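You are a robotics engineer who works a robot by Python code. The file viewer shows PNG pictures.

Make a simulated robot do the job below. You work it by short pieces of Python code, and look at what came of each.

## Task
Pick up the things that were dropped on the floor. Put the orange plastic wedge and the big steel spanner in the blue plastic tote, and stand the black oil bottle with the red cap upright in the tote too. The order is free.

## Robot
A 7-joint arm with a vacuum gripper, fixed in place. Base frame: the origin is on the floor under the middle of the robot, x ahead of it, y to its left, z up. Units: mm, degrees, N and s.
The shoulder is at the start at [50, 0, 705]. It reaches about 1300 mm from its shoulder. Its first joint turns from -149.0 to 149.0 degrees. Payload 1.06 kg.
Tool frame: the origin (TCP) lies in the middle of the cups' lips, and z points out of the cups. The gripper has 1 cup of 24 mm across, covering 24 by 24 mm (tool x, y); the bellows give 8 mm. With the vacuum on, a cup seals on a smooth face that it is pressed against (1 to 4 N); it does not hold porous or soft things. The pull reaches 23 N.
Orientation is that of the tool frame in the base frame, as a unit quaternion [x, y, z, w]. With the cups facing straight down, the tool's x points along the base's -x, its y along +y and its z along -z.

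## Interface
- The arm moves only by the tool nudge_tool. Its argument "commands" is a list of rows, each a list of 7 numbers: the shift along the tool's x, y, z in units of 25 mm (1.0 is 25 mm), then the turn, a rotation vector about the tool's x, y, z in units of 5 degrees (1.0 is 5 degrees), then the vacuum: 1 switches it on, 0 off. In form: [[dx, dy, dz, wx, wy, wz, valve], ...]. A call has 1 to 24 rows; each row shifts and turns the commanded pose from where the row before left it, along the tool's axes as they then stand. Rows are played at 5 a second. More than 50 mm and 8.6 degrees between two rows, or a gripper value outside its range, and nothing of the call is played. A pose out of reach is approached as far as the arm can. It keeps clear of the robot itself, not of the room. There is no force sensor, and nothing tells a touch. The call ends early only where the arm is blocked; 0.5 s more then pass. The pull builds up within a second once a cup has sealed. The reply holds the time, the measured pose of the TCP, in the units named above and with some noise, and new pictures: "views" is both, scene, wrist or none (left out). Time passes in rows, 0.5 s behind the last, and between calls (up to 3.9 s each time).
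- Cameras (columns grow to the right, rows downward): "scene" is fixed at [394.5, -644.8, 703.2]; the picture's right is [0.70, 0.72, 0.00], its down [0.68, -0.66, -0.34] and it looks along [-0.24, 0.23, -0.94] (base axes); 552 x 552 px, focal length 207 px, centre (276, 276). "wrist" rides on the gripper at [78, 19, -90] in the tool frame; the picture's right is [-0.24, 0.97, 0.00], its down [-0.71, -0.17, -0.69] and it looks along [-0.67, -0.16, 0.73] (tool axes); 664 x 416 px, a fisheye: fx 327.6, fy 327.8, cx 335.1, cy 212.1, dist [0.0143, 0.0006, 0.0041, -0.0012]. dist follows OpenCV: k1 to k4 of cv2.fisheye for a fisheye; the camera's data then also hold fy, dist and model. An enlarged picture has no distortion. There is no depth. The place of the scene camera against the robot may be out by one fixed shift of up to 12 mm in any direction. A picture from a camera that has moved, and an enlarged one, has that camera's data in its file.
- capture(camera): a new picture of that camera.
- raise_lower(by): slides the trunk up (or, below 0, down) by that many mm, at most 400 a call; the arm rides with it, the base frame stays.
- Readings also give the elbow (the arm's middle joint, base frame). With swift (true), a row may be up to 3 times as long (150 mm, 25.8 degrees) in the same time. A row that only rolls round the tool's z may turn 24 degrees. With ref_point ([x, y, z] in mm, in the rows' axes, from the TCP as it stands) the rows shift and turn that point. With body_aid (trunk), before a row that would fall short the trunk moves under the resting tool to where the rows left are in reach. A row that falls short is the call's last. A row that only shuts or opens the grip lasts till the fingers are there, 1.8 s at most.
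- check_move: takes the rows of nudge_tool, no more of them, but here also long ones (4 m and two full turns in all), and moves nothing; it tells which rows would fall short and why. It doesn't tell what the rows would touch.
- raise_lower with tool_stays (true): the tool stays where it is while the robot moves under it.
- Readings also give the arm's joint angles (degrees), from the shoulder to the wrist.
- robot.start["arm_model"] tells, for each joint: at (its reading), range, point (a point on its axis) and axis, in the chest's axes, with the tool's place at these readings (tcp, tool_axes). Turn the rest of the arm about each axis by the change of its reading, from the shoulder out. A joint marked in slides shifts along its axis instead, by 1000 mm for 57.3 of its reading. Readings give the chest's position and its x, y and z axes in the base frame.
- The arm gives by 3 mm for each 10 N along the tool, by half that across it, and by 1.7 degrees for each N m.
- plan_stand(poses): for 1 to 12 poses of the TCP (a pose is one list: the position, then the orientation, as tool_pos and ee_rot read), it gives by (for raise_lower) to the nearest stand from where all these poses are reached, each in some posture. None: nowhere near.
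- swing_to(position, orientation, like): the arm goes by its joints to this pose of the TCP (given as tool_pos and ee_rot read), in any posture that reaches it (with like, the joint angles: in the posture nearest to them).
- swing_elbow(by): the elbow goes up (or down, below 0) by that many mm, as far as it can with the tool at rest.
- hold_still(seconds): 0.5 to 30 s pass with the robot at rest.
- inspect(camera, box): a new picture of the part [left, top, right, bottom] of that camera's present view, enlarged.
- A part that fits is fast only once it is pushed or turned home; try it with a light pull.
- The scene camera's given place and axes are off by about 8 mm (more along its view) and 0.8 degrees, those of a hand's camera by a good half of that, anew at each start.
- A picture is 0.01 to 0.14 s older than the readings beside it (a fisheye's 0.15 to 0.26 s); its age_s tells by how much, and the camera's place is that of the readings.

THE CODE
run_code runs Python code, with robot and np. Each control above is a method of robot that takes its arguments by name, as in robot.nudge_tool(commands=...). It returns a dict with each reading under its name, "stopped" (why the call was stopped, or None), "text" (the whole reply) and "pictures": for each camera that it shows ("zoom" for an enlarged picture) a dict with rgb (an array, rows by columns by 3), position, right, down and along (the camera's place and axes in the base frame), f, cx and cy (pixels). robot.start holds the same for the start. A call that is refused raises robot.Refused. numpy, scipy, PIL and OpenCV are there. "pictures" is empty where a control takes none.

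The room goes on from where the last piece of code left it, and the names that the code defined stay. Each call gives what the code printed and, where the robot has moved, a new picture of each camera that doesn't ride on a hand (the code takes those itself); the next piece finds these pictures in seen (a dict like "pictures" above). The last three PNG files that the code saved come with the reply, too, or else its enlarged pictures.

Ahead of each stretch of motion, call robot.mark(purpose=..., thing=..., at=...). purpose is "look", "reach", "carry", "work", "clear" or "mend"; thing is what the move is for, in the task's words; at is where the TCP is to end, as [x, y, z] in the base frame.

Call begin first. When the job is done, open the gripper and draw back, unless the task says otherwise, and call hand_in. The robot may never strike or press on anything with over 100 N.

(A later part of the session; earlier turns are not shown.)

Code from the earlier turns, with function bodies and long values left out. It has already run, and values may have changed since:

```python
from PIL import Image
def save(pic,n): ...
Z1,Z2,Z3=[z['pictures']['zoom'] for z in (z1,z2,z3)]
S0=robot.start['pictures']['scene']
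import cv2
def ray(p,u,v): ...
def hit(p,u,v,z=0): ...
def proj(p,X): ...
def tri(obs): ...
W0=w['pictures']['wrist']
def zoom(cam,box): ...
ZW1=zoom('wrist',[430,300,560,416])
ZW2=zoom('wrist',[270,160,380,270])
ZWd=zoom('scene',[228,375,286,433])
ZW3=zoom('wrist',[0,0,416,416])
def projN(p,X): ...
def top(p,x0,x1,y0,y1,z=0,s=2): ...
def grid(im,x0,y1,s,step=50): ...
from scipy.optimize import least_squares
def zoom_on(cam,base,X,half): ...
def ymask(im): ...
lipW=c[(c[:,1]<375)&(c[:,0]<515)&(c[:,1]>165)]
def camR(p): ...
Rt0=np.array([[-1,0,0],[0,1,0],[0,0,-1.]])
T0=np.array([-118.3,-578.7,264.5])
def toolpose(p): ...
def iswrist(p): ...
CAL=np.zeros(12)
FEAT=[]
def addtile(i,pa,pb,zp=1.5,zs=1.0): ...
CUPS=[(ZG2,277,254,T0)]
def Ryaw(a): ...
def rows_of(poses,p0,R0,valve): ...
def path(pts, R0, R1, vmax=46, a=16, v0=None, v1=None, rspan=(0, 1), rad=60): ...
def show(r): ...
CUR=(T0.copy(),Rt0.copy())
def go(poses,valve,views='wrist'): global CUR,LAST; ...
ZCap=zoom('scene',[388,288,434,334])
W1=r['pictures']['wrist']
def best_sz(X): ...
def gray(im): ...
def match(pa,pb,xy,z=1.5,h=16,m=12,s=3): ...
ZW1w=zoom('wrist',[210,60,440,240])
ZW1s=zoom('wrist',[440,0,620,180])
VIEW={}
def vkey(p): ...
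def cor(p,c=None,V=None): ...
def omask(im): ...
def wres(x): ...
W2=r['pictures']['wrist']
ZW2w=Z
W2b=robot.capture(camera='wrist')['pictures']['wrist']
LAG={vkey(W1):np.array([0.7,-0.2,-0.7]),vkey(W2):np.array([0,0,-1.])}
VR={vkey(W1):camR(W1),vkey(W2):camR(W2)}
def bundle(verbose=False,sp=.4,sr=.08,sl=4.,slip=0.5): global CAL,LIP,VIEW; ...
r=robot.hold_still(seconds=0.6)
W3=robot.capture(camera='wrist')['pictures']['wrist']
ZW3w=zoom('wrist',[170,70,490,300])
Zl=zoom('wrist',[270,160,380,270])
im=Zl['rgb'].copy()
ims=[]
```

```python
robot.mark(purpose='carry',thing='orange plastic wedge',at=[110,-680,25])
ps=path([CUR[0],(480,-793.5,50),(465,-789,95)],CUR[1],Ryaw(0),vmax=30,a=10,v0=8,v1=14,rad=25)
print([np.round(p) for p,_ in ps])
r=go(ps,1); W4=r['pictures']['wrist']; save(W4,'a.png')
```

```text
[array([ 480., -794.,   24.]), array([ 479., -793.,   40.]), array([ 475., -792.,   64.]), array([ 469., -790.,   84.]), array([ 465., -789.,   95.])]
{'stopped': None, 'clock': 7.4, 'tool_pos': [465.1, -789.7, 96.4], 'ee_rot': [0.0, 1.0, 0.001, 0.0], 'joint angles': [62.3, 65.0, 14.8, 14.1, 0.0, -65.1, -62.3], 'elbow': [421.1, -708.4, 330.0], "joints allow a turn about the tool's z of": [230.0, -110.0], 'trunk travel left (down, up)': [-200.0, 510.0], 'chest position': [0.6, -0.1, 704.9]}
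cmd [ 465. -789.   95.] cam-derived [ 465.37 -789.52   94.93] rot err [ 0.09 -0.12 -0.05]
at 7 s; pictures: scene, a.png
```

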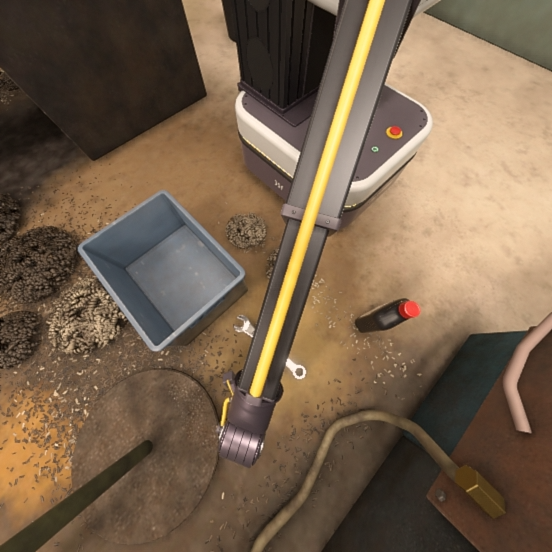

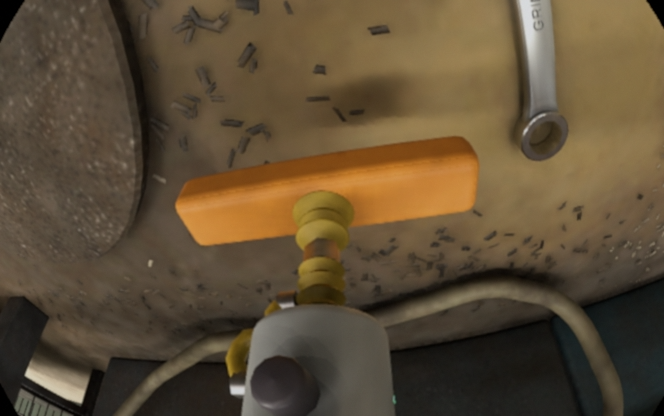

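```python
ps=path([CUR[0],(385,-765,242),(110,-680,242),(110,-680,25)],CUR[1],Ryaw(0),vmax=44,a=13,v0=14,v1=4,rad=[100,75])
print(len(ps),[np.round(p) for p,_ in ps])
print(robot.check_move(commands=rows_of(ps,*CUR,1))['text'])
r=go(ps,1); W5=r['pictures']['wrist']; save(W5,'a.png')
```

```text
18 [array([ 459., -787.,  107.]), array([ 447., -783.,  129.]), array([ 428., -778.,  162.]), array([ 404., -771.,  195.]), array([ 372., -761.,  221.]), array([ 335., -750.,  236.]), array([ 296., -737.,  242.]), array([ 256., -725.,  242.]), array([ 215., -713.,  242.]), array([ 175., -700.,  242.]), array([ 137., -688.,  231.]), array([ 114., -681.,  198.]), array([ 110., -680.,  156.]), array([ 110., -680.,  115.]), array([ 110., -680.,   74.]), array([ 110., -680.,   45.]), array([ 110., -680.,   29.]), array([ 110., -680.,   25.])]
every row is in reach
{'stopped': None, 'clock': 11.4, 'tool_pos': [107.5, -680.1, 26.9], 'ee_rot': [0.0, 1.0, 0.0, 0.0], 'joint angles': [85.1, 54.6, 10.6, 10.0, 0.0, -54.6, -85.1], 'elbow': [102.5, -600.4, 277.5], "joints allow a turn about the tool's z of": [250.0, -80.0], 'trunk travel left (down, up)': [-200.0, 510.0], 'chest position': [0.6, -0.0, 704.9]}
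cmd [ 110. -680.   25.] cam-derived [ 107.96 -679.95   26.01] rot err [ 0.09 -0.1   0.  ]
at 11 s; pictures: scene, a.png
```

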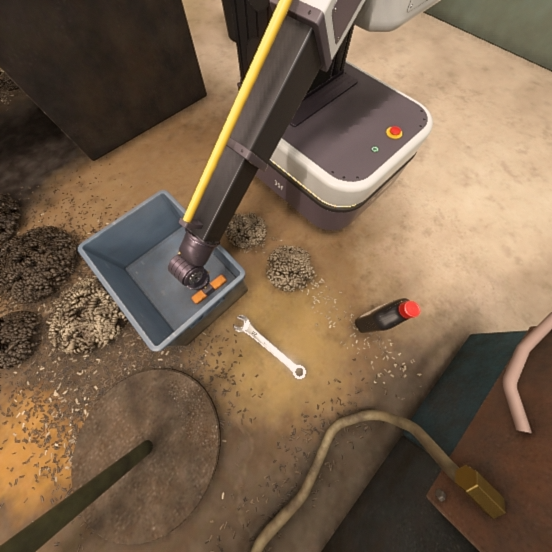

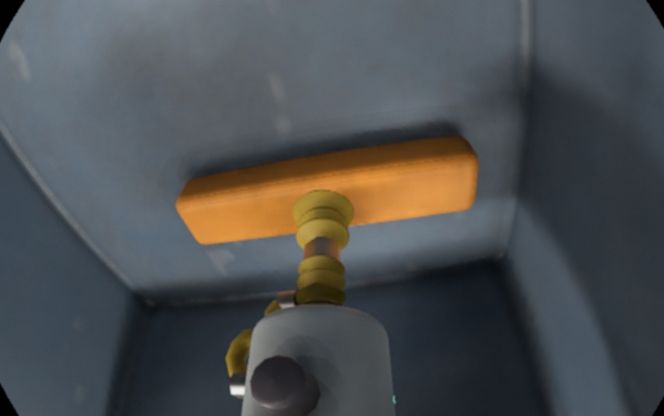

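```python
ZS2=zoom('scene',[228,308,312,392])
a=grid(top(cor(ZS2),235,535,-715,-615,8,4),235,-615,4,20)
b=grid(top(cor(ZW1s),235,535,-715,-615,8,4),235,-615,4,20)
Image.fromarray(np.vstack([a,b])).save('a.png')
Zs=zoom('scene',[150,230,250,330]); save(Zs,'b.png')
```

```text
at 11 s; pictures: a.png, b.png
```

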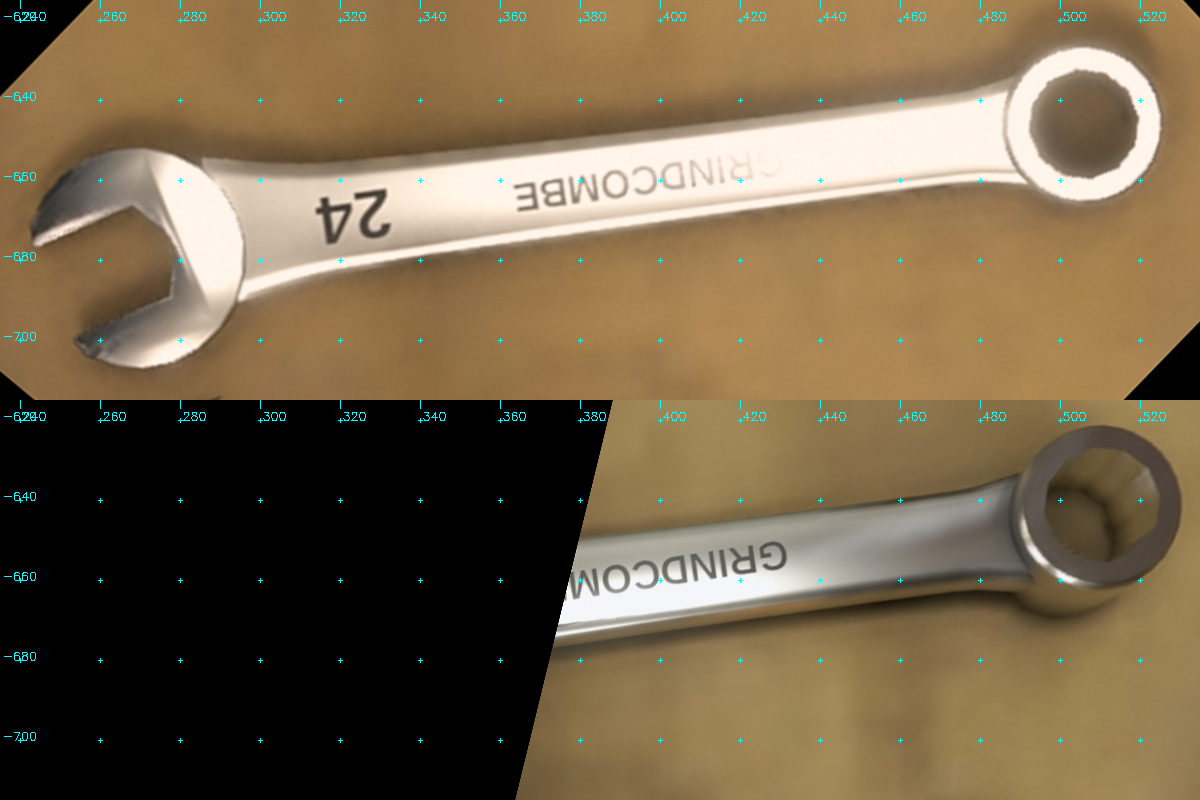

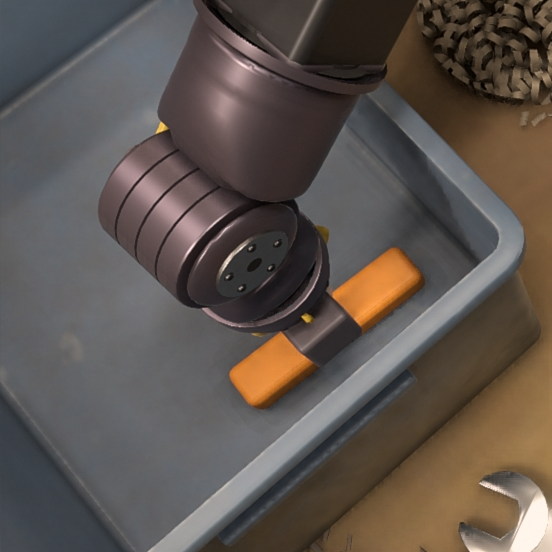

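```python
q=cor(W0,V={}); cam_tool=Rt0.T@(q['position']-T0); print(cam_tool,np.degrees(np.arctan2(cam_tool[1],cam_tool[0])))
yawS=7.2+np.degrees(np.arctan2(cam_tool[1],cam_tool[0]))
robot.mark(purpose='clear',thing='orange plastic wedge',at=[110,-680,45])
rel=[(CUR[0].copy(),CUR[1])]*3
r=go(rel,0,views='none')
robot.mark(purpose='reach',thing='big steel spanner',at=[371,-664,10])
ps=path([CUR[0],(110,-680,222),(352,-666,222),(371,-664,42)],CUR[1],Ryaw(yawS),vmax=46,a=14,v0=9,v1=5,rad=[72,105],rspan=(0.2,0.9))
ps+= [ps[-1]]*2
print(len(ps),[np.round(p) for p,_ in ps])
r=go(ps,0); W6=r['pictures']['wrist']; save(W6,'a.png')
ZW6=zoom('wrist',[220,0,430,230]); save(ZW6,'b.png')
```

```text
[ 86.9   25.7  -97.51] 16.47285567391527
{'stopped': None, 'clock': 12.3, 'tool_pos': [107.5, -680.1, 26.9], 'ee_rot': [0.0, 1.0, 0.0, 0.0], 'joint angles': [85.1, 54.6, 10.6, 10.0, 0.0, -54.6, -85.1], 'elbow': [102.5, -600.4, 277.5], "joints allow a turn about the tool's z of": [250.0, -80.0], 'trunk travel left (down, up)': [-200.0, 510.0], 'chest position': [0.6, -0.1, 704.9]}
18 [array([ 110., -680.,   34.]), array([ 110., -680.,   55.]), array([ 110., -680.,   91.]), array([ 110., -680.,  135.]), array([ 113., -680.,  178.]), array([ 139., -678.,  212.]), array([ 181., -676.,  222.]), array([ 225., -673.,  222.]), array([ 269., -671.,  221.]), array([ 310., -668.,  208.]), array([ 343., -666.,  180.]), array([ 359., -665.,  139.]), array([ 365., -665.,   96.]), array([ 369., -664.,   65.]), array([ 370., -664.,   47.]), array([ 371., -664.,   42.]), array([ 371., -664.,   42.]), array([ 371., -664.,   42.])]
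{'stopped': None, 'clock': 16.0, 'tool_pos': [370.5, -662.8, 42.3], 'ee_rot': [-0.206, 0.979, 0.0, -0.002], 'joint angles': [64.2, 57.5, 11.5, 11.0, -0.3, -57.6, -87.7], 'elbow': [333.6, -587.8, 291.1], "joints allow a turn about the tool's z of": [260.0, -80.0], 'trunk travel left (down, up)': [-200.0, 510.0], 'chest position': [0.6, -0.1, 704.9]}
cmd [ 371. -664.   42.] cam-derived [ 371.94 -663.76   42.72] rot err [0.01 0.21 0.01]
at 16 s; pictures: scene, a.png, b.png
```

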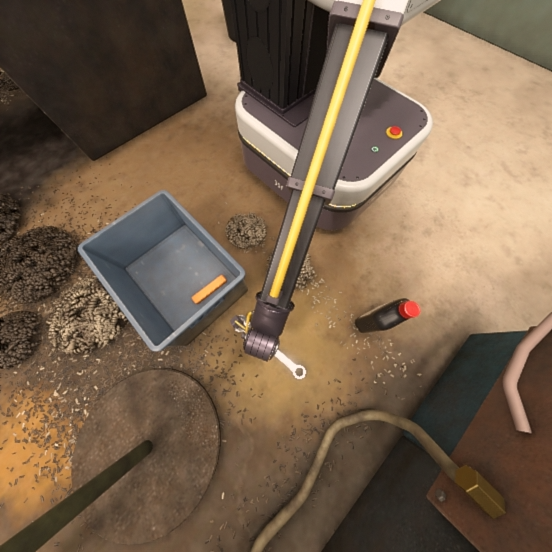

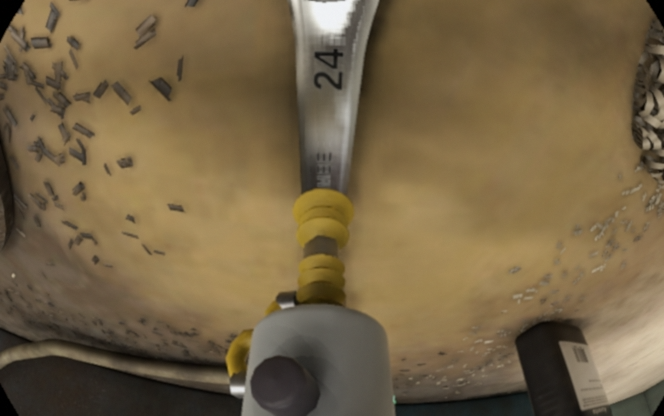

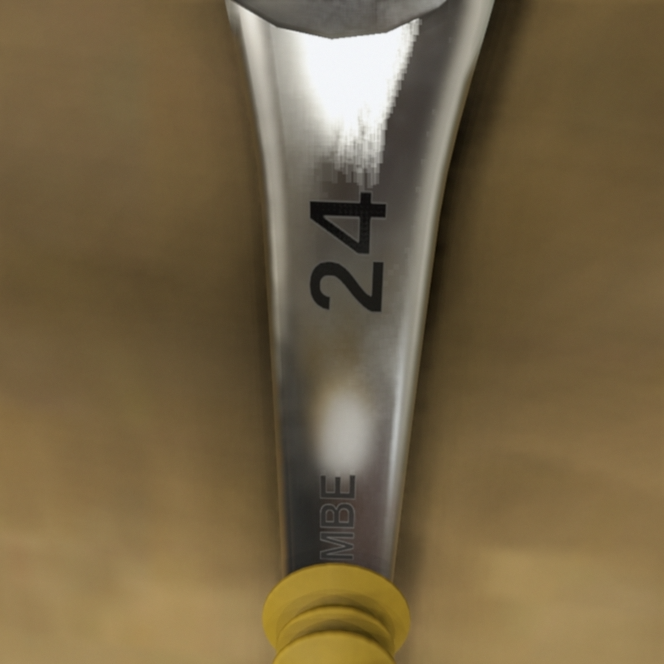

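```python
for xy in [(419,-747),(438,-792),(386,-797),(371,-822),(330,-745),(300,-780),(355,-770),(445,-498),(482,-470),(396,-465),(621,-662)]:
    try: zw=zoom_on('wrist',cor(W6),[*xy,0],30)
    except Exception as e: print(xy,e); continue
    sc,d,obs=match(best_sz([*xy,0]),zw,xy,h=14,m=8,s=4); print(xy,round(sc,2),d)
    if sc>0.7: FEAT.append((obs,1.5,1.0))
X=bundle()
ZW6b=zoom('wrist',[265,110,385,230])
T6,R6=toolpose(W6)
ims=[]
for p in (ZS2,ZW6,ZW6b):
    im=grid(top(cor(p),290,410,-690,-640,9.5,8),290,-640,8,10)
    cv2.circle(im,(int((T6[0]-290)*8),int((-640-T6[1])*8)),96,(255,0,0),1); ims.append(im)
Image.fromarray(np.vstack(ims)).save('a.png')
# where the lip really is for this view
q=cor(ZW6b); m=(ymask(ZW6b['rgb'])>60).astype(np.uint8); save(ZW6b,'b.png')
```

```text
(419, -747) 0.7 [-1.25  0.25  0.  ]
(438, -792) 0.77 [-1.5  1.   0. ]
(386, -797) 0.8 [-0.5   1.25  0.  ]
(371, -822) 0.74 [-0.25  1.    0.  ]
(330, -745) 0.83 [0.25 0.25 0.  ]
(300, -780) 0.77 [0.75 0.75 0.  ]
(355, -770) 0.72 [0.   0.75 0.  ]
(445, -498) 0.52 [-0.25 -3.    0.  ]
(482, -470) 0.58 [-0.25 -1.75  0.  ]
(396, -465) 0.56 [ 0.25 -2.    0.  ]
(621, -662) 0.15 [ 3.25 -7.    0.  ]
CAL [ -0.87   0.19 -10.58  -0.98   0.33  -0.27   4.19  -2.29 -13.25   0.39
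   0.08   0.25] lip 12.508422056129868 
sd [1.92 1.96 0.91 0.14 0.17 0.07 0.21 0.25 0.58 0.1  0.08 0.1  0.1 ] cost 14.705162944922861 
 [(np.float64(-196.0), np.float64(-559.5), np.float64(354.3)), (np.float64(293.4), np.float64(-677.4), np.float64(132.8)), (np.float64(384.0), np.float64(-767.5), np.float64(180.2)), (np.float64(402.4), np.float64(-774.8), np.float64(111.2)), (np.float64(402.8), np.float64(-776.0), np.float64(110.6))] 
 [[ 0.1   0.06  0.11 -0.03 -0.02  0.02  0.  ]
 [-0.04  0.03 -0.22 -0.   -0.02 -0.01  0.  ]
 [-0.53  0.06 -0.05  0.01 -0.04 -0.03  4.  ]
 [ 0.11  0.13  0.08 -0.    0.04  0.01  3.  ]
 [ 0.45 -0.21  0.03  0.02  0.05  0.02 -0.  ]] [array([0.39, 0.15])]
at 16 s; pictures: a.png, b.png
```

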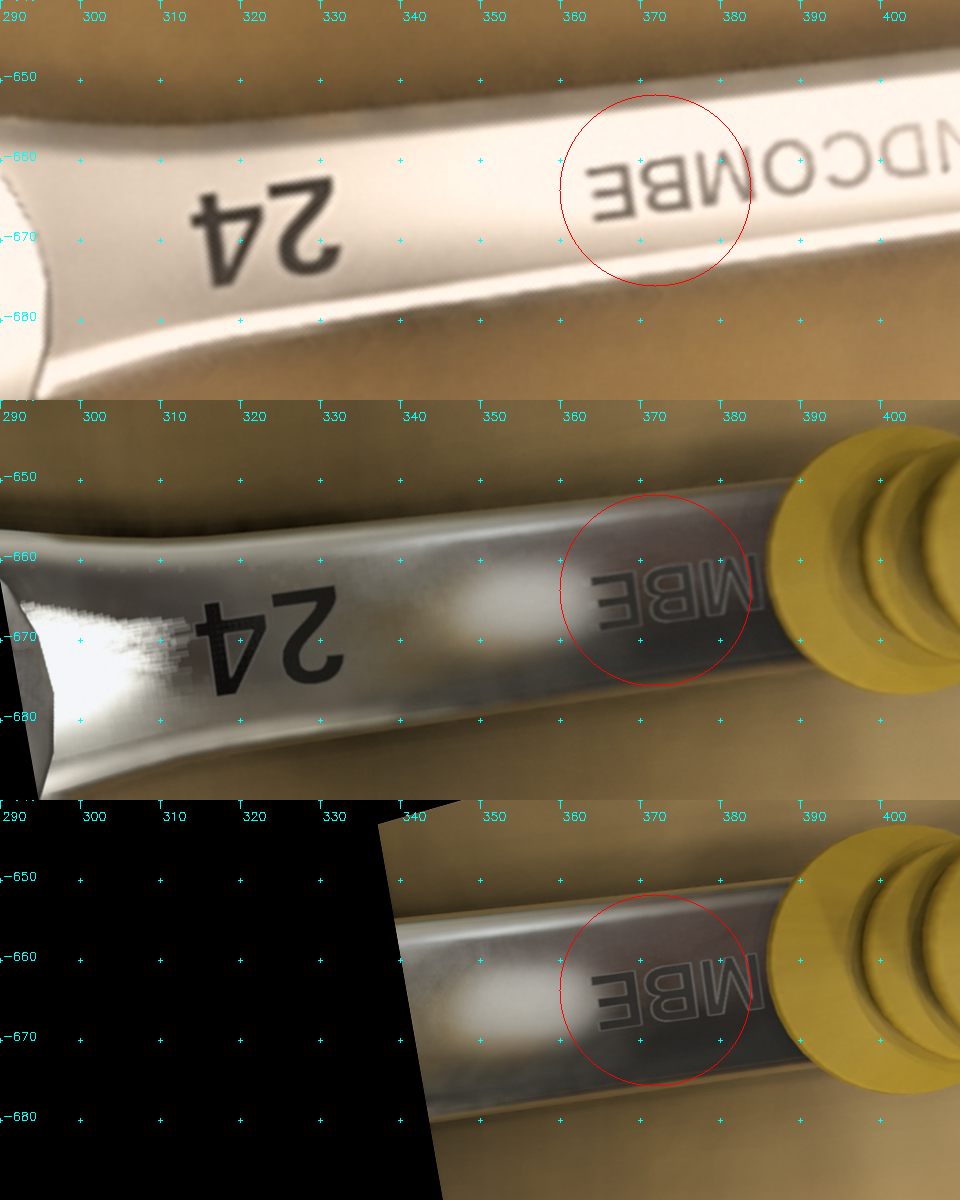

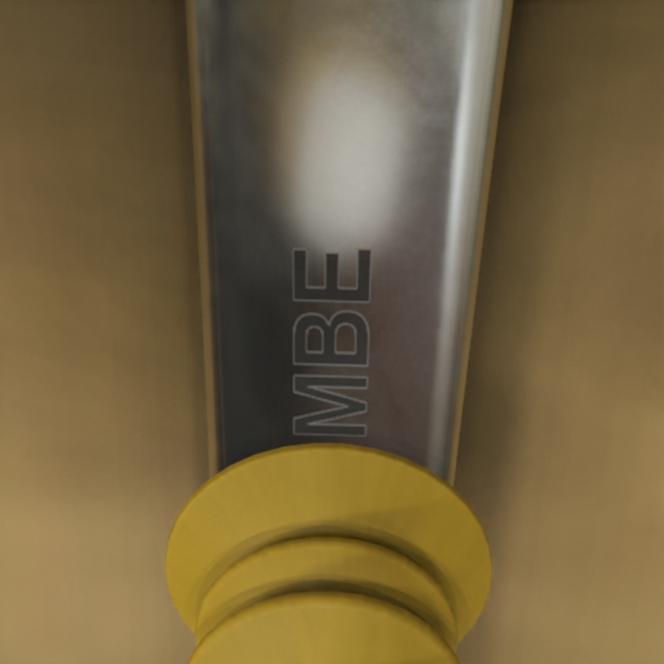

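```python
G=np.array([370.5,-664.3,7.5])
ps=path([CUR[0],G],CUR[1],CUR[1],vmax=14,a=4,v0=9,v1=3)
val=[0]*(len(ps)-1)+[1]; ps+=[ps[-1]]*3; val+=[1]*3
print([np.round(p,1) for p,_ in ps])
r=go(ps,val); W7=r['pictures']['wrist']; save(W7,'a.png')
Zl=zoom('wrist',[270,160,380,270]); im=Zl['rgb'].copy(); im[lipW[:,1],lipW[:,0]]=[255,0,0]; Image.fromarray(im).save('b.png')
```

```text
[array([ 370.9, -664.1,   34.8]), array([ 370.7, -664.2,   24.3]), array([ 370.6, -664.2,   15.5]), array([ 370.5, -664.3,    9.9]), array([ 370.5, -664.3,    7.5]), array([ 370.5, -664.3,    7.5]), array([ 370.5, -664.3,    7.5]), array([ 370.5, -664.3,    7.5])]
{'stopped': None, 'clock': 17.9, 'tool_pos': [369.4, -665.0, 10.1], 'ee_rot': [-0.206, 0.979, 0.001, -0.001], 'joint angles': [64.3, 55.7, 12.1, 11.6, -0.1, -55.8, -87.9], 'elbow': [336.1, -588.7, 259.1], "joints allow a turn about the tool's z of": [260.0, -80.0], 'trunk travel left (down, up)': [-200.0, 510.0], 'chest position': [0.5, 0.1, 704.9]}
cmd [ 370.5 -664.3    7.5] cam-derived [ 370.   -664.49    9.37] rot err [ 0.11  0.12 -0.06]
at 18 s; pictures: scene, a.png, b.png
```

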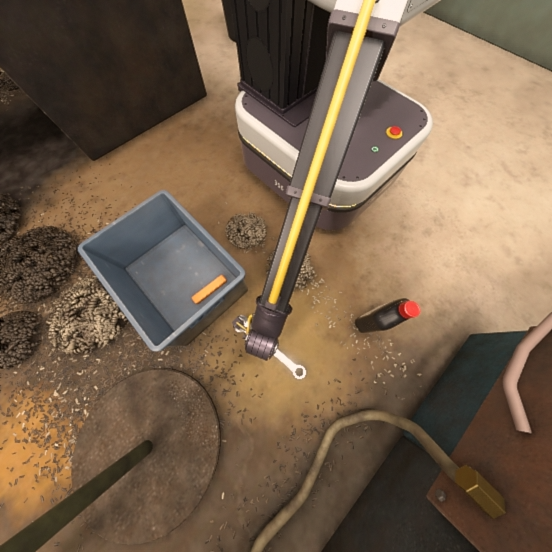

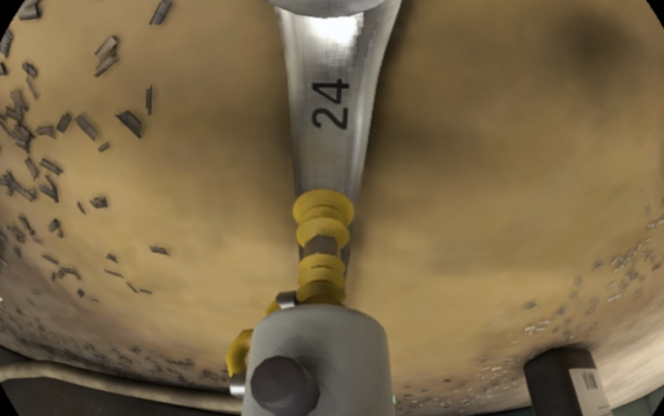

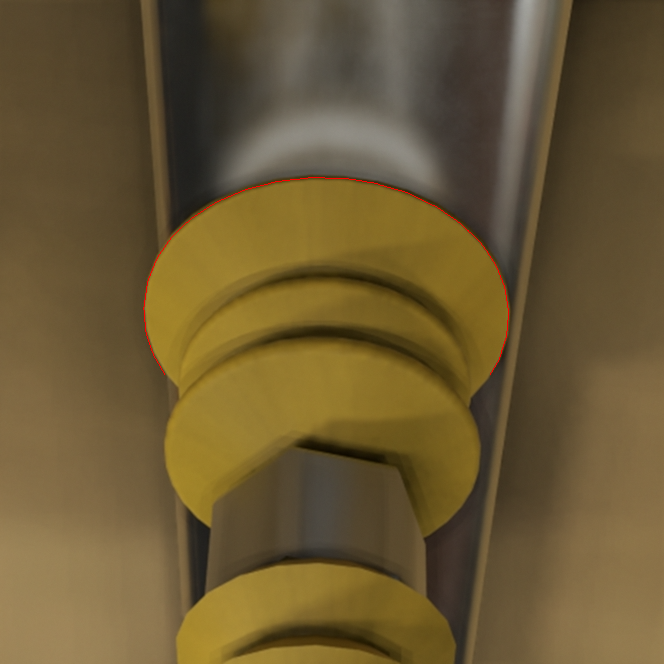

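```python
r=robot.hold_still(seconds=0.6); show(r)
Zl2=zoom('wrist',[270,160,380,270]); print(toolpose(Zl2)[0])
im=Zl2['rgb'].copy(); im[lipW[:,1],lipW[:,0]]=[255,0,0]; Image.fromarray(im).save('b.png')
def cupcrop(W): return cv2.resize(W['rgb'][175:325,285:365],None,fx=3,fy=3,interpolation=cv2.INTER_CUBIC)
W8=robot.capture(camera='wrist')['pictures']['wrist']
im=np.hstack([cupcrop(W) for W in (W0,W1,W2,W3,W4,W5,W6,W8)]); im[::30,::4]=[255,0,0]; Image.fromarray(im).save('a.png')
```

```text
{'stopped': None, 'clock': 18.5, 'tool_pos': [369.4, -665.0, 9.9], 'ee_rot': [-0.206, 0.979, 0.001, -0.001], 'joint angles': [64.3, 55.7, 12.1, 11.6, -0.1, -55.8, -87.9], 'elbow': [336.1, -588.7, 259.1], 'trunk travel left (down, up)': [-200.0, 510.0], 'chest position': [0.5, 0.1, 704.9]}
[ 370.   -664.51    9.16]
at 19 s; pictures: scene, b.png, a.png
```

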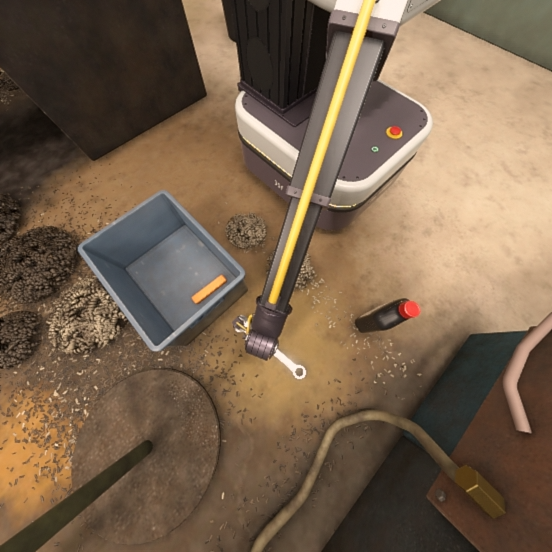

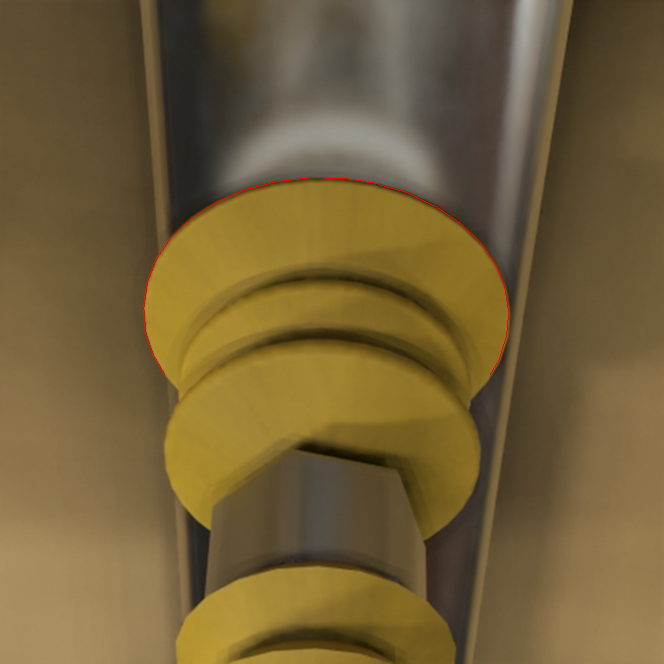

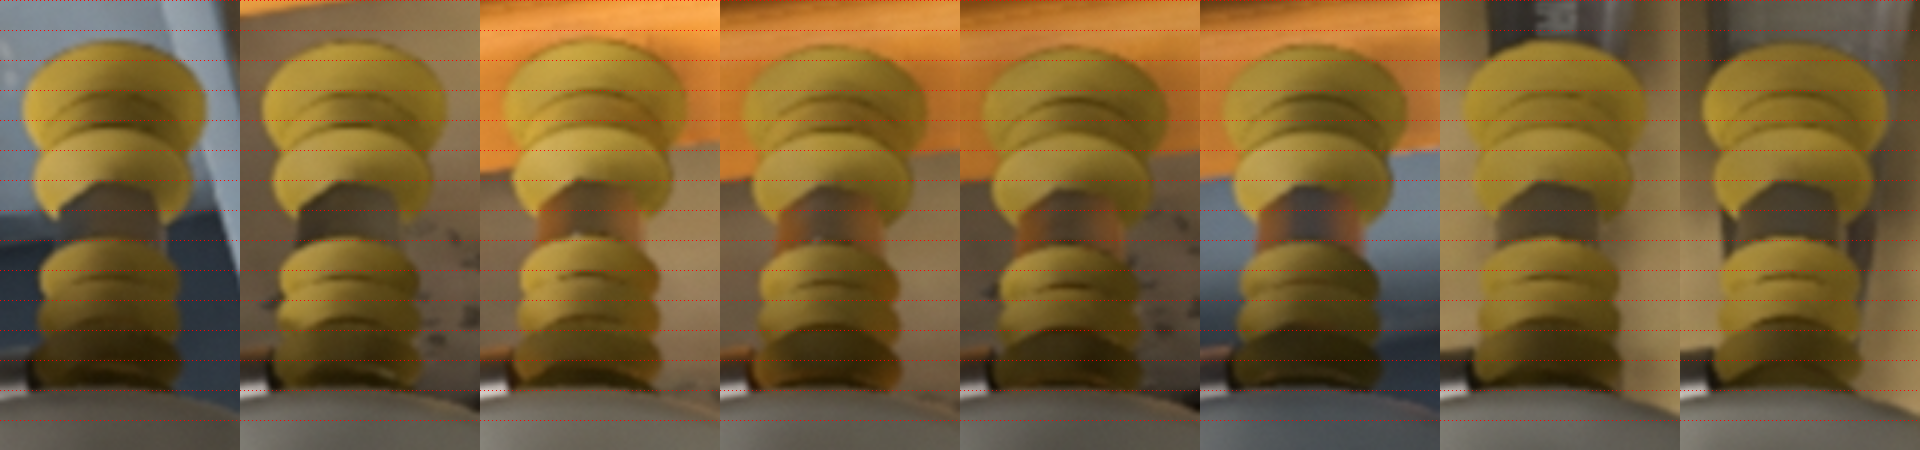

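```python
G=CUR[0]+[0,0.7,-2.0]
r=go([(G,CUR[1])]*4,1); W9=r['pictures']['wrist']
Zl3=zoom('wrist',[270,160,380,270]); im=Zl3['rgb'].copy(); im[lipW[:,1],lipW[:,0]]=[255,0,0]; Image.fromarray(im).save('b.png')
```

```text
{'stopped': None, 'clock': 19.4, 'tool_pos': [370.4, -664.5, 9.3], 'ee_rot': [-0.205, 0.979, 0.0, -0.001], 'joint angles': [64.2, 55.7, 12.1, 11.6, -0.2, -55.7, -87.8], 'elbow': [334.9, -590.1, 256.6], "joints allow a turn about the tool's z of": [260.0, -80.0], 'trunk travel left (down, up)': [-200.0, 510.0], 'chest position': [0.5, 0.2, 705.0]}
cmd [ 370.5 -663.6    5.5] cam-derived [ 370.6  -664.09    8.1 ] rot err [-0.02 -0.   -0.12]
at 19 s; pictures: scene, b.png
```

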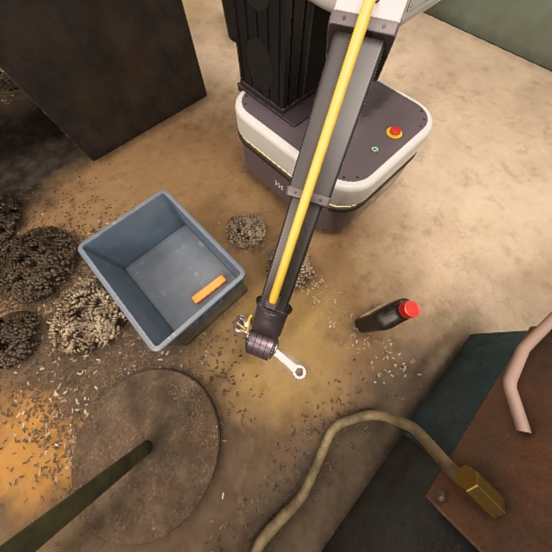

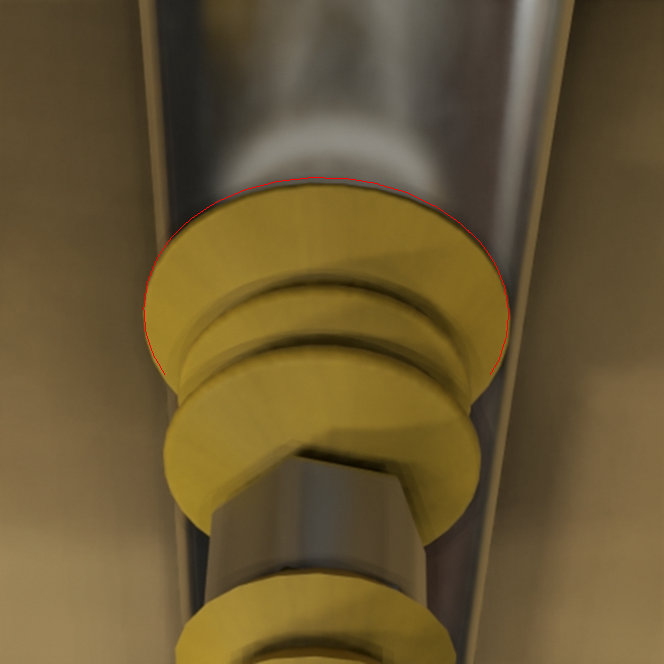

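```python
robot.mark(purpose='carry',thing='big steel spanner',at=[5,-785,14])
ps=path([CUR[0],(370.5,-663.6,42)],CUR[1],CUR[1],vmax=12,a=4,v0=4,v1=7)
print([np.round(p,1) for p,_ in ps])
r=go(ps,1); W10=r['pictures']['wrist']; save(W10,'a.png')
Zl3=zoom('wrist',[270,160,380,270]); im=Zl3['rgb'].copy(); im[lipW[:,1],lipW[:,0]]=[255,0,0]; Image.fromarray(im).save('b.png')
```

```text
[array([ 370.5, -663.6,    9. ]), array([ 370.5, -663.6,   15.9]), array([ 370.5, -663.6,   26.4]), array([ 370.5, -663.6,   35.9]), array([ 370.5, -663.6,   42. ])]
{'stopped': None, 'clock': 20.8, 'tool_pos': [370.7, -662.0, 42.8], 'ee_rot': [-0.205, 0.979, 0.001, -0.003], 'joint angles': [64.1, 57.5, 11.5, 11.0, -0.4, -57.6, -87.5], 'elbow': [337.0, -581.9, 286.3], "joints allow a turn about the tool's z of": [260.0, -80.0], 'trunk travel left (down, up)': [-200.0, 510.0], 'chest position': [0.6, -0.1, 704.9]}
cmd [ 370.5 -663.6   42. ] cam-derived [ 371.39 -662.34   42.68] rot err [0.01 0.3  0.03]
at 21 s; pictures: scene, a.png, b.png
```

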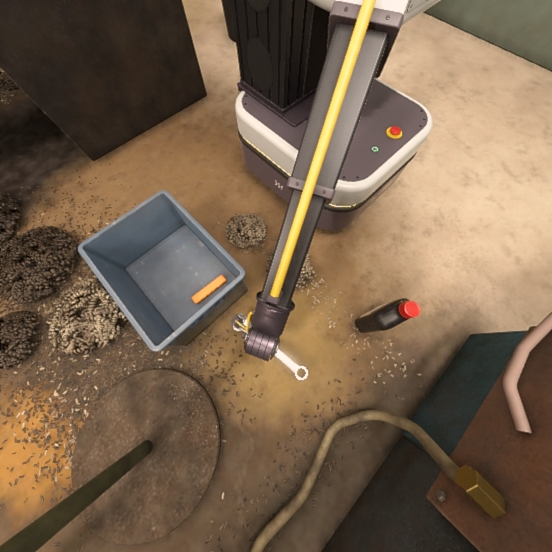

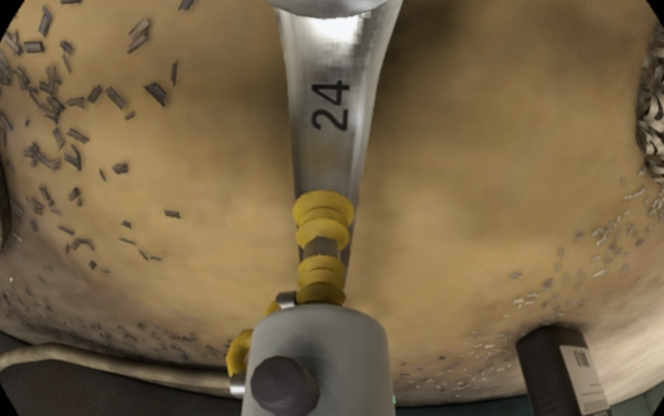

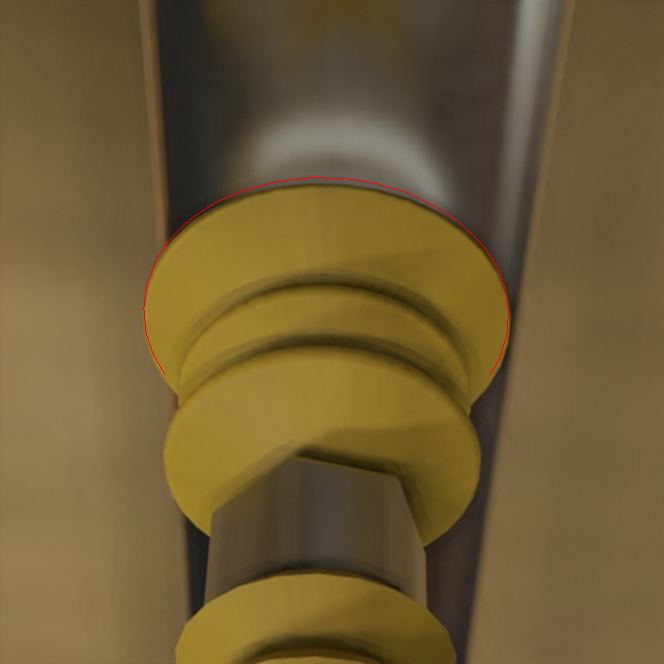

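```python
ps=path([CUR[0],(382,-668,232),(-3,-788,232),(-3,-788,14)],CUR[1],Ryaw(yawS-7.2),vmax=42,a=11,v0=12,v1=4,rad=[55,60],rspan=(0.2,0.7))
print(len(ps),[np.round(p) for p,_ in ps])
print(robot.check_move(commands=rows_of(ps,*CUR,1))['text'])
r=go(ps,1); W11=r['pictures']['wrist']; save(W11,'a.png')
save(zoom('scene',[65,170,265,370]),'b.png')
```

```text
22 [array([ 371., -664.,   54.]), array([ 373., -664.,   76.]), array([ 375., -665.,  110.]), array([ 377., -666.,  151.]), array([ 378., -667.,  192.]), array([ 359., -675.,  225.]), array([ 321., -687.,  232.]), array([ 281., -699.,  232.]), array([ 242., -712.,  232.]), array([ 202., -724.,  232.]), array([ 163., -736.,  232.]), array([ 124., -749.,  232.]), array([  84., -761.,  232.]), array([  45., -773.,  232.]), array([  10., -784.,  215.]), array([  -3., -788.,  177.]), array([  -3., -788.,  136.]), array([  -3., -788.,   95.]), array([  -3., -788.,   58.]), array([  -3., -788.,   33.]), array([  -3., -788.,   18.]), array([  -3., -788.,   14.])]
every row is in reach
{'stopped': None, 'clock': 25.5, 'tool_pos': [-3.8, -788.9, 13.1], 'ee_rot': [-0.145, 0.989, 0.0, 0.003], 'joint angles': [93.9, 57.8, 13.2, 12.8, 0.3, -57.9, -110.7], 'elbow': [2.0, -705.5, 263.3], "joints allow a turn about the tool's z of": [280.0, -60.0], 'trunk travel left (down, up)': [-200.0, 510.0], 'chest position': [0.6, -0.0, 705.0]}
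cmd [  -3. -788.   14.] cam-derived [  -2.07 -788.62   14.64] rot err [ 0.13 -0.31  0.12]
at 26 s; pictures: scene, a.png, b.png
```

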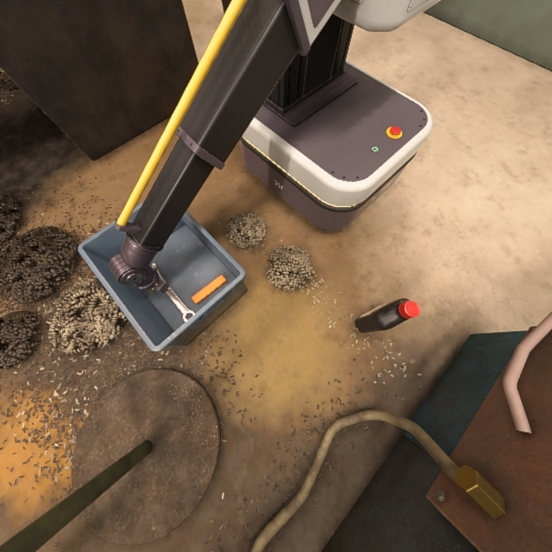

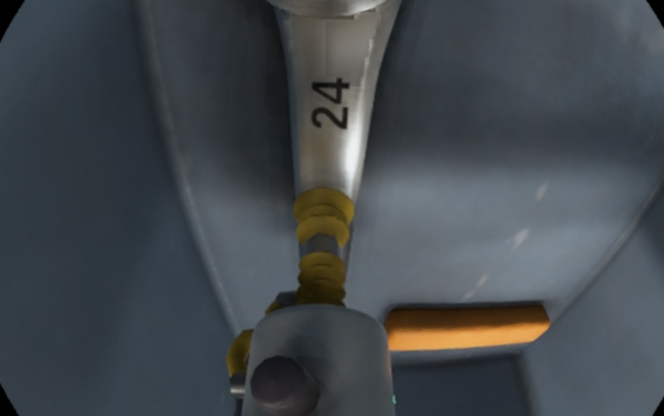

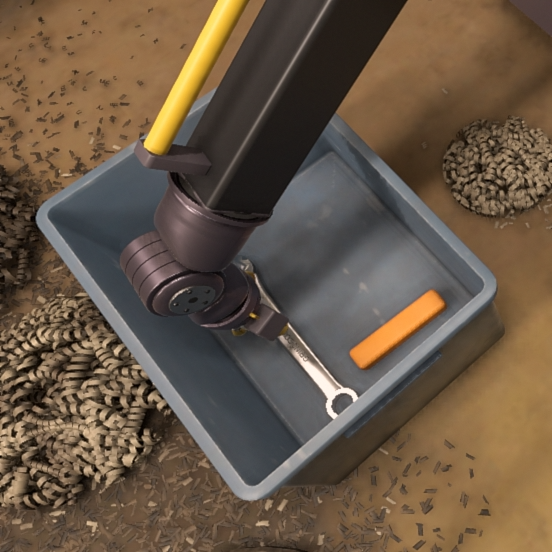

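```python
print('cap',tri([(cor(ZCap),298,248),(cor(ZW1),348,487)]))
print('rail end',tri([(cor(S0),524,430),(cor(ZW3),411,477)]))
print('base',hit(cor(Z2),80,312),hit(cor(Z2),113,376),hit(cor(ZW1),125,110),hit(cor(ZW1),283,102))
Image.fromarray(grid(top(cor(ZCap),530,600,-390,-320,226,10),530,-320,10,10)).save('a.png')
ps=path([CUR[0],(-3,-788,262),(562,-356,262)],CUR[1],CUR[1],vmax=48,a=14,v0=9,v1=6,rad=150)
ps+=[ps[-1]]
print(len(ps),[np.round(p) for p,_ in ps])
print(robot.check_move(commands=rows_of(ps[:24],*CUR,0))['text'])
```

```text
cap (array([ 564.27, -355.2 ,  226.1 ]), [array([-1.4,  1.6]), array([0.9, 0.4])])
rail end (array([ 791.33, -435.29,  296.76]), [array([ 0.3, -0.3]), array([-0.2, -0.1])])
base [ 529.01 -398.67    0.  ] [ 566.98 -414.02    0.  ] [ 546.94 -409.43    0.  ] [ 562.5  -298.95    0.  ]
24 [array([  -3., -788.,   23.]), array([  -3., -788.,   45.]), array([  -3., -788.,   80.]), array([  -3., -788.,  126.]), array([   3., -784.,  171.]), array([  18., -772.,  212.]), array([  46., -751.,  242.]), array([  80., -725.,  258.]), array([ 116., -697.,  262.]), array([ 152., -669.,  262.]), array([ 189., -641.,  262.]), array([ 225., -614.,  262.]), array([ 262., -586.,  262.]), array([ 298., -558.,  262.]), array([ 334., -530.,  262.]), array([ 371., -502.,  262.]), array([ 407., -474.,  262.]), array([ 444., -447.,  262.]), array([ 480., -419.,  262.]), array([ 516., -391.,  262.]), array([ 542., -371.,  262.]), array([ 557., -359.,  262.]), array([ 562., -356.,  262.]), array([ 562., -356.,  262.])]
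every row is in reach
at 26 s; pictures: scene, a.png
```

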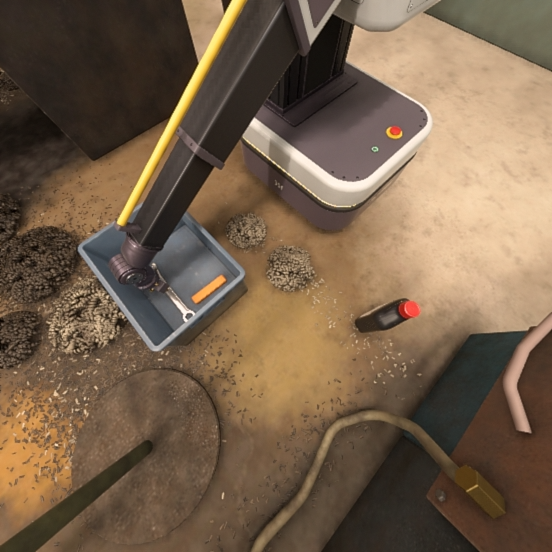

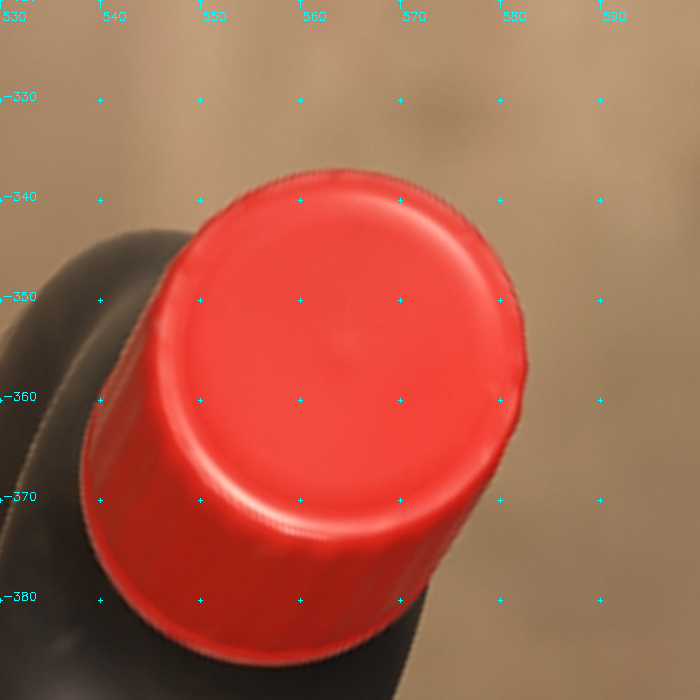

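```python
robot.mark(purpose='clear',thing='big steel spanner',at=[-3,-788,45])
r=go([(CUR[0].copy(),CUR[1])]*3,0,views='none')
robot.mark(purpose='reach',thing='black oil bottle with the red cap',at=[564,-355,226])
r=go(ps,0); W12=r['pictures']['wrist']; save(W12,'a.png')
ZW12=zoom('wrist',[250,70,400,220]); save(ZW12,'b.png')
ims=[grid(top(cor(p),530,600,-390,-320,226,8),530,-320,8,10) for p in (ZCap,ZW12)]
Image.fromarray(np.hstack(ims)).save('c.png')
```

```text
{'stopped': None, 'clock': 26.5, 'tool_pos': [-3.7, -789.0, 12.9], 'ee_rot': [-0.145, 0.989, 0.001, 0.002], 'joint angles': [93.9, 57.8, 13.2, 12.8, 0.2, -57.9, -110.7], 'elbow': [1.5, -704.5, 261.8], "joints allow a turn about the tool's z of": [280.0, -60.0], 'trunk travel left (down, up)': [-200.0, 510.0], 'chest position': [0.6, -0.1, 704.9]}
{'stopped': None, 'clock': 31.6, 'tool_pos': [562.8, -355.3, 262.5], 'ee_rot': [-0.145, 0.989, 0.0, -0.001], 'joint angles': [34.8, 68.2, 5.6, 5.3, -0.1, -68.2, -51.4], 'elbow': [483.8, -304.3, 493.4], "joints allow a turn about the tool's z of": [220.0, -120.0], 'trunk travel left (down, up)': [-200.0, 510.0], 'chest position': [0.6, -0.0, 704.9]}
cmd [ 562. -356.  262.] cam-derived [ 561.37 -355.7   262.72] rot err [-0.04 -0.02  0.24]
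at 32 s; pictures: scene, a.png, b.png, c.png
```

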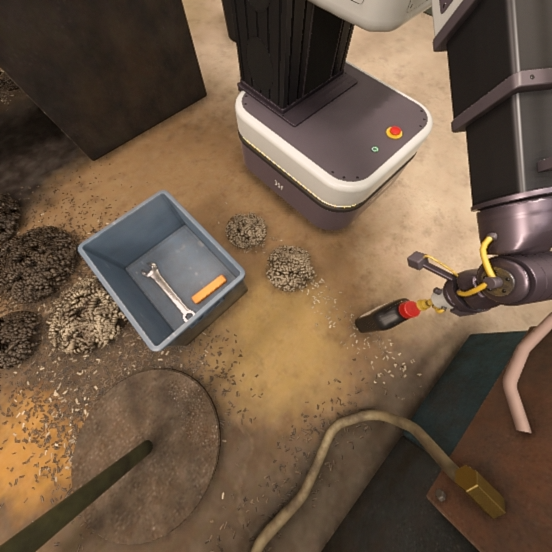

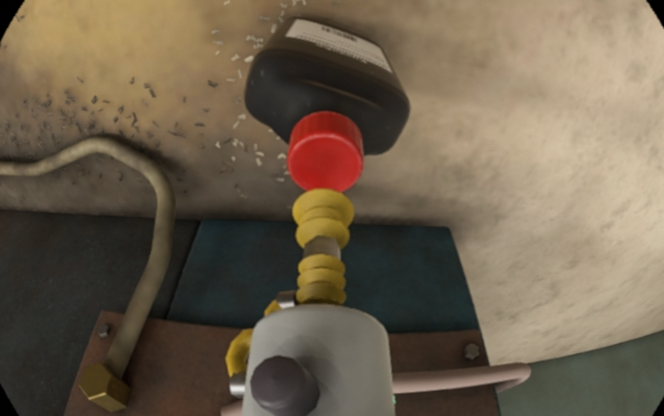

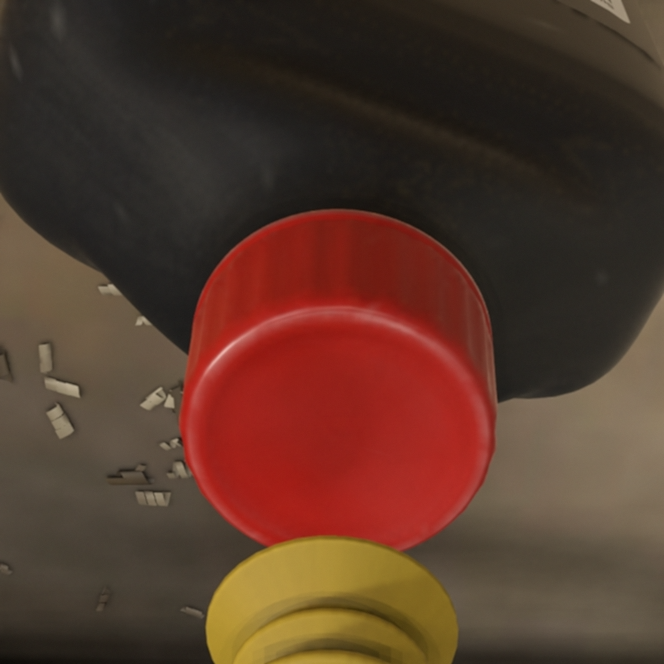

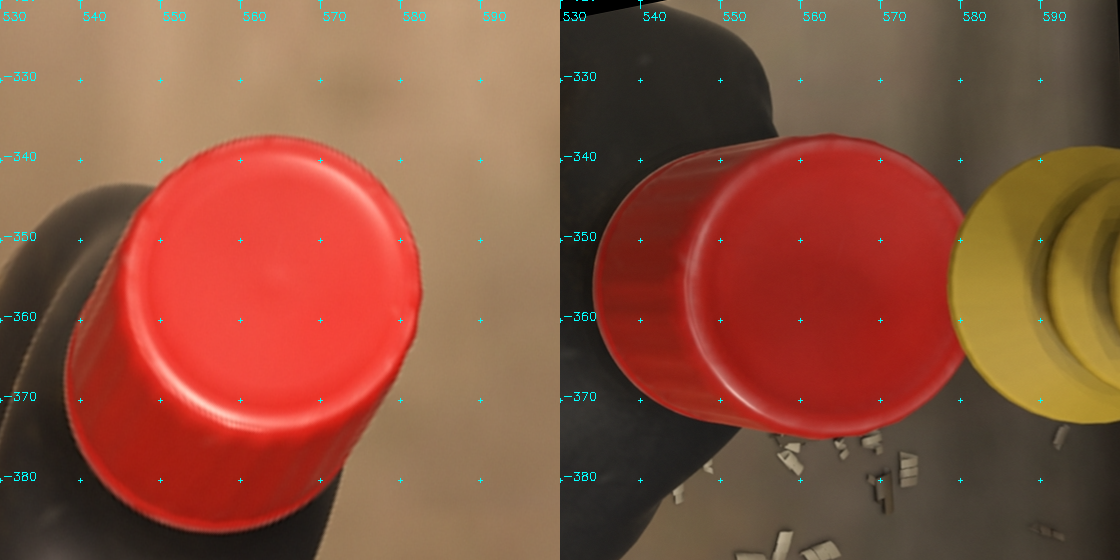

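```python
G=np.array([564.3,-355.7,222.0])
ps=path([CUR[0],(564.3,-355.7,245),G],CUR[1],CUR[1],vmax=14,a=4,v0=9,v1=3,rad=10)
val=[0]*(len(ps)-1)+[1]; ps+=[ps[-1]]*5; val+=[1]*5
print([np.round(p,1) for p,_ in ps])
r=go(ps,val); W13=r['pictures']['wrist']; save(W13,'a.png')
Zl=zoom('wrist',[270,160,380,270]); im=Zl['rgb'].copy(); im[lipW[:,1],lipW[:,0]]=[0,0,255]; Image.fromarray(im).save('b.png')
save(zoom('scene',[345,265,445,365]),'c.png')
```

```text
[array([ 563.1, -355.9,  253.7]), array([ 564.2, -355.7,  241.6]), array([ 564.3, -355.7,  231.3]), array([ 564.3, -355.7,  224.8]), array([ 564.3, -355.7,  222. ]), array([ 564.3, -355.7,  222. ]), array([ 564.3, -355.7,  222. ]), array([ 564.3, -355.7,  222. ]), array([ 564.3, -355.7,  222. ]), array([ 564.3, -355.7,  222. ])]
{'stopped': None, 'clock': 33.7, 'tool_pos': [563.9, -355.1, 224.0], 'ee_rot': [-0.145, 0.989, -0.001, 0.0], 'joint angles': [34.6, 65.2, 6.1, 5.8, -0.1, -65.2, -51.2], 'elbow': [488.9, -303.9, 462.7], "joints allow a turn about the tool's z of": [220.0, -120.0], 'trunk travel left (down, up)': [-200.0, 510.0], 'chest position': [0.4, 0.1, 704.9]}
cmd [ 564.3 -355.7  222. ] cam-derived [ 564.61 -353.65  224.93] rot err [-0.14 -0.17  0.25]
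at 34 s; pictures: scene, a.png, b.png, c.png
```

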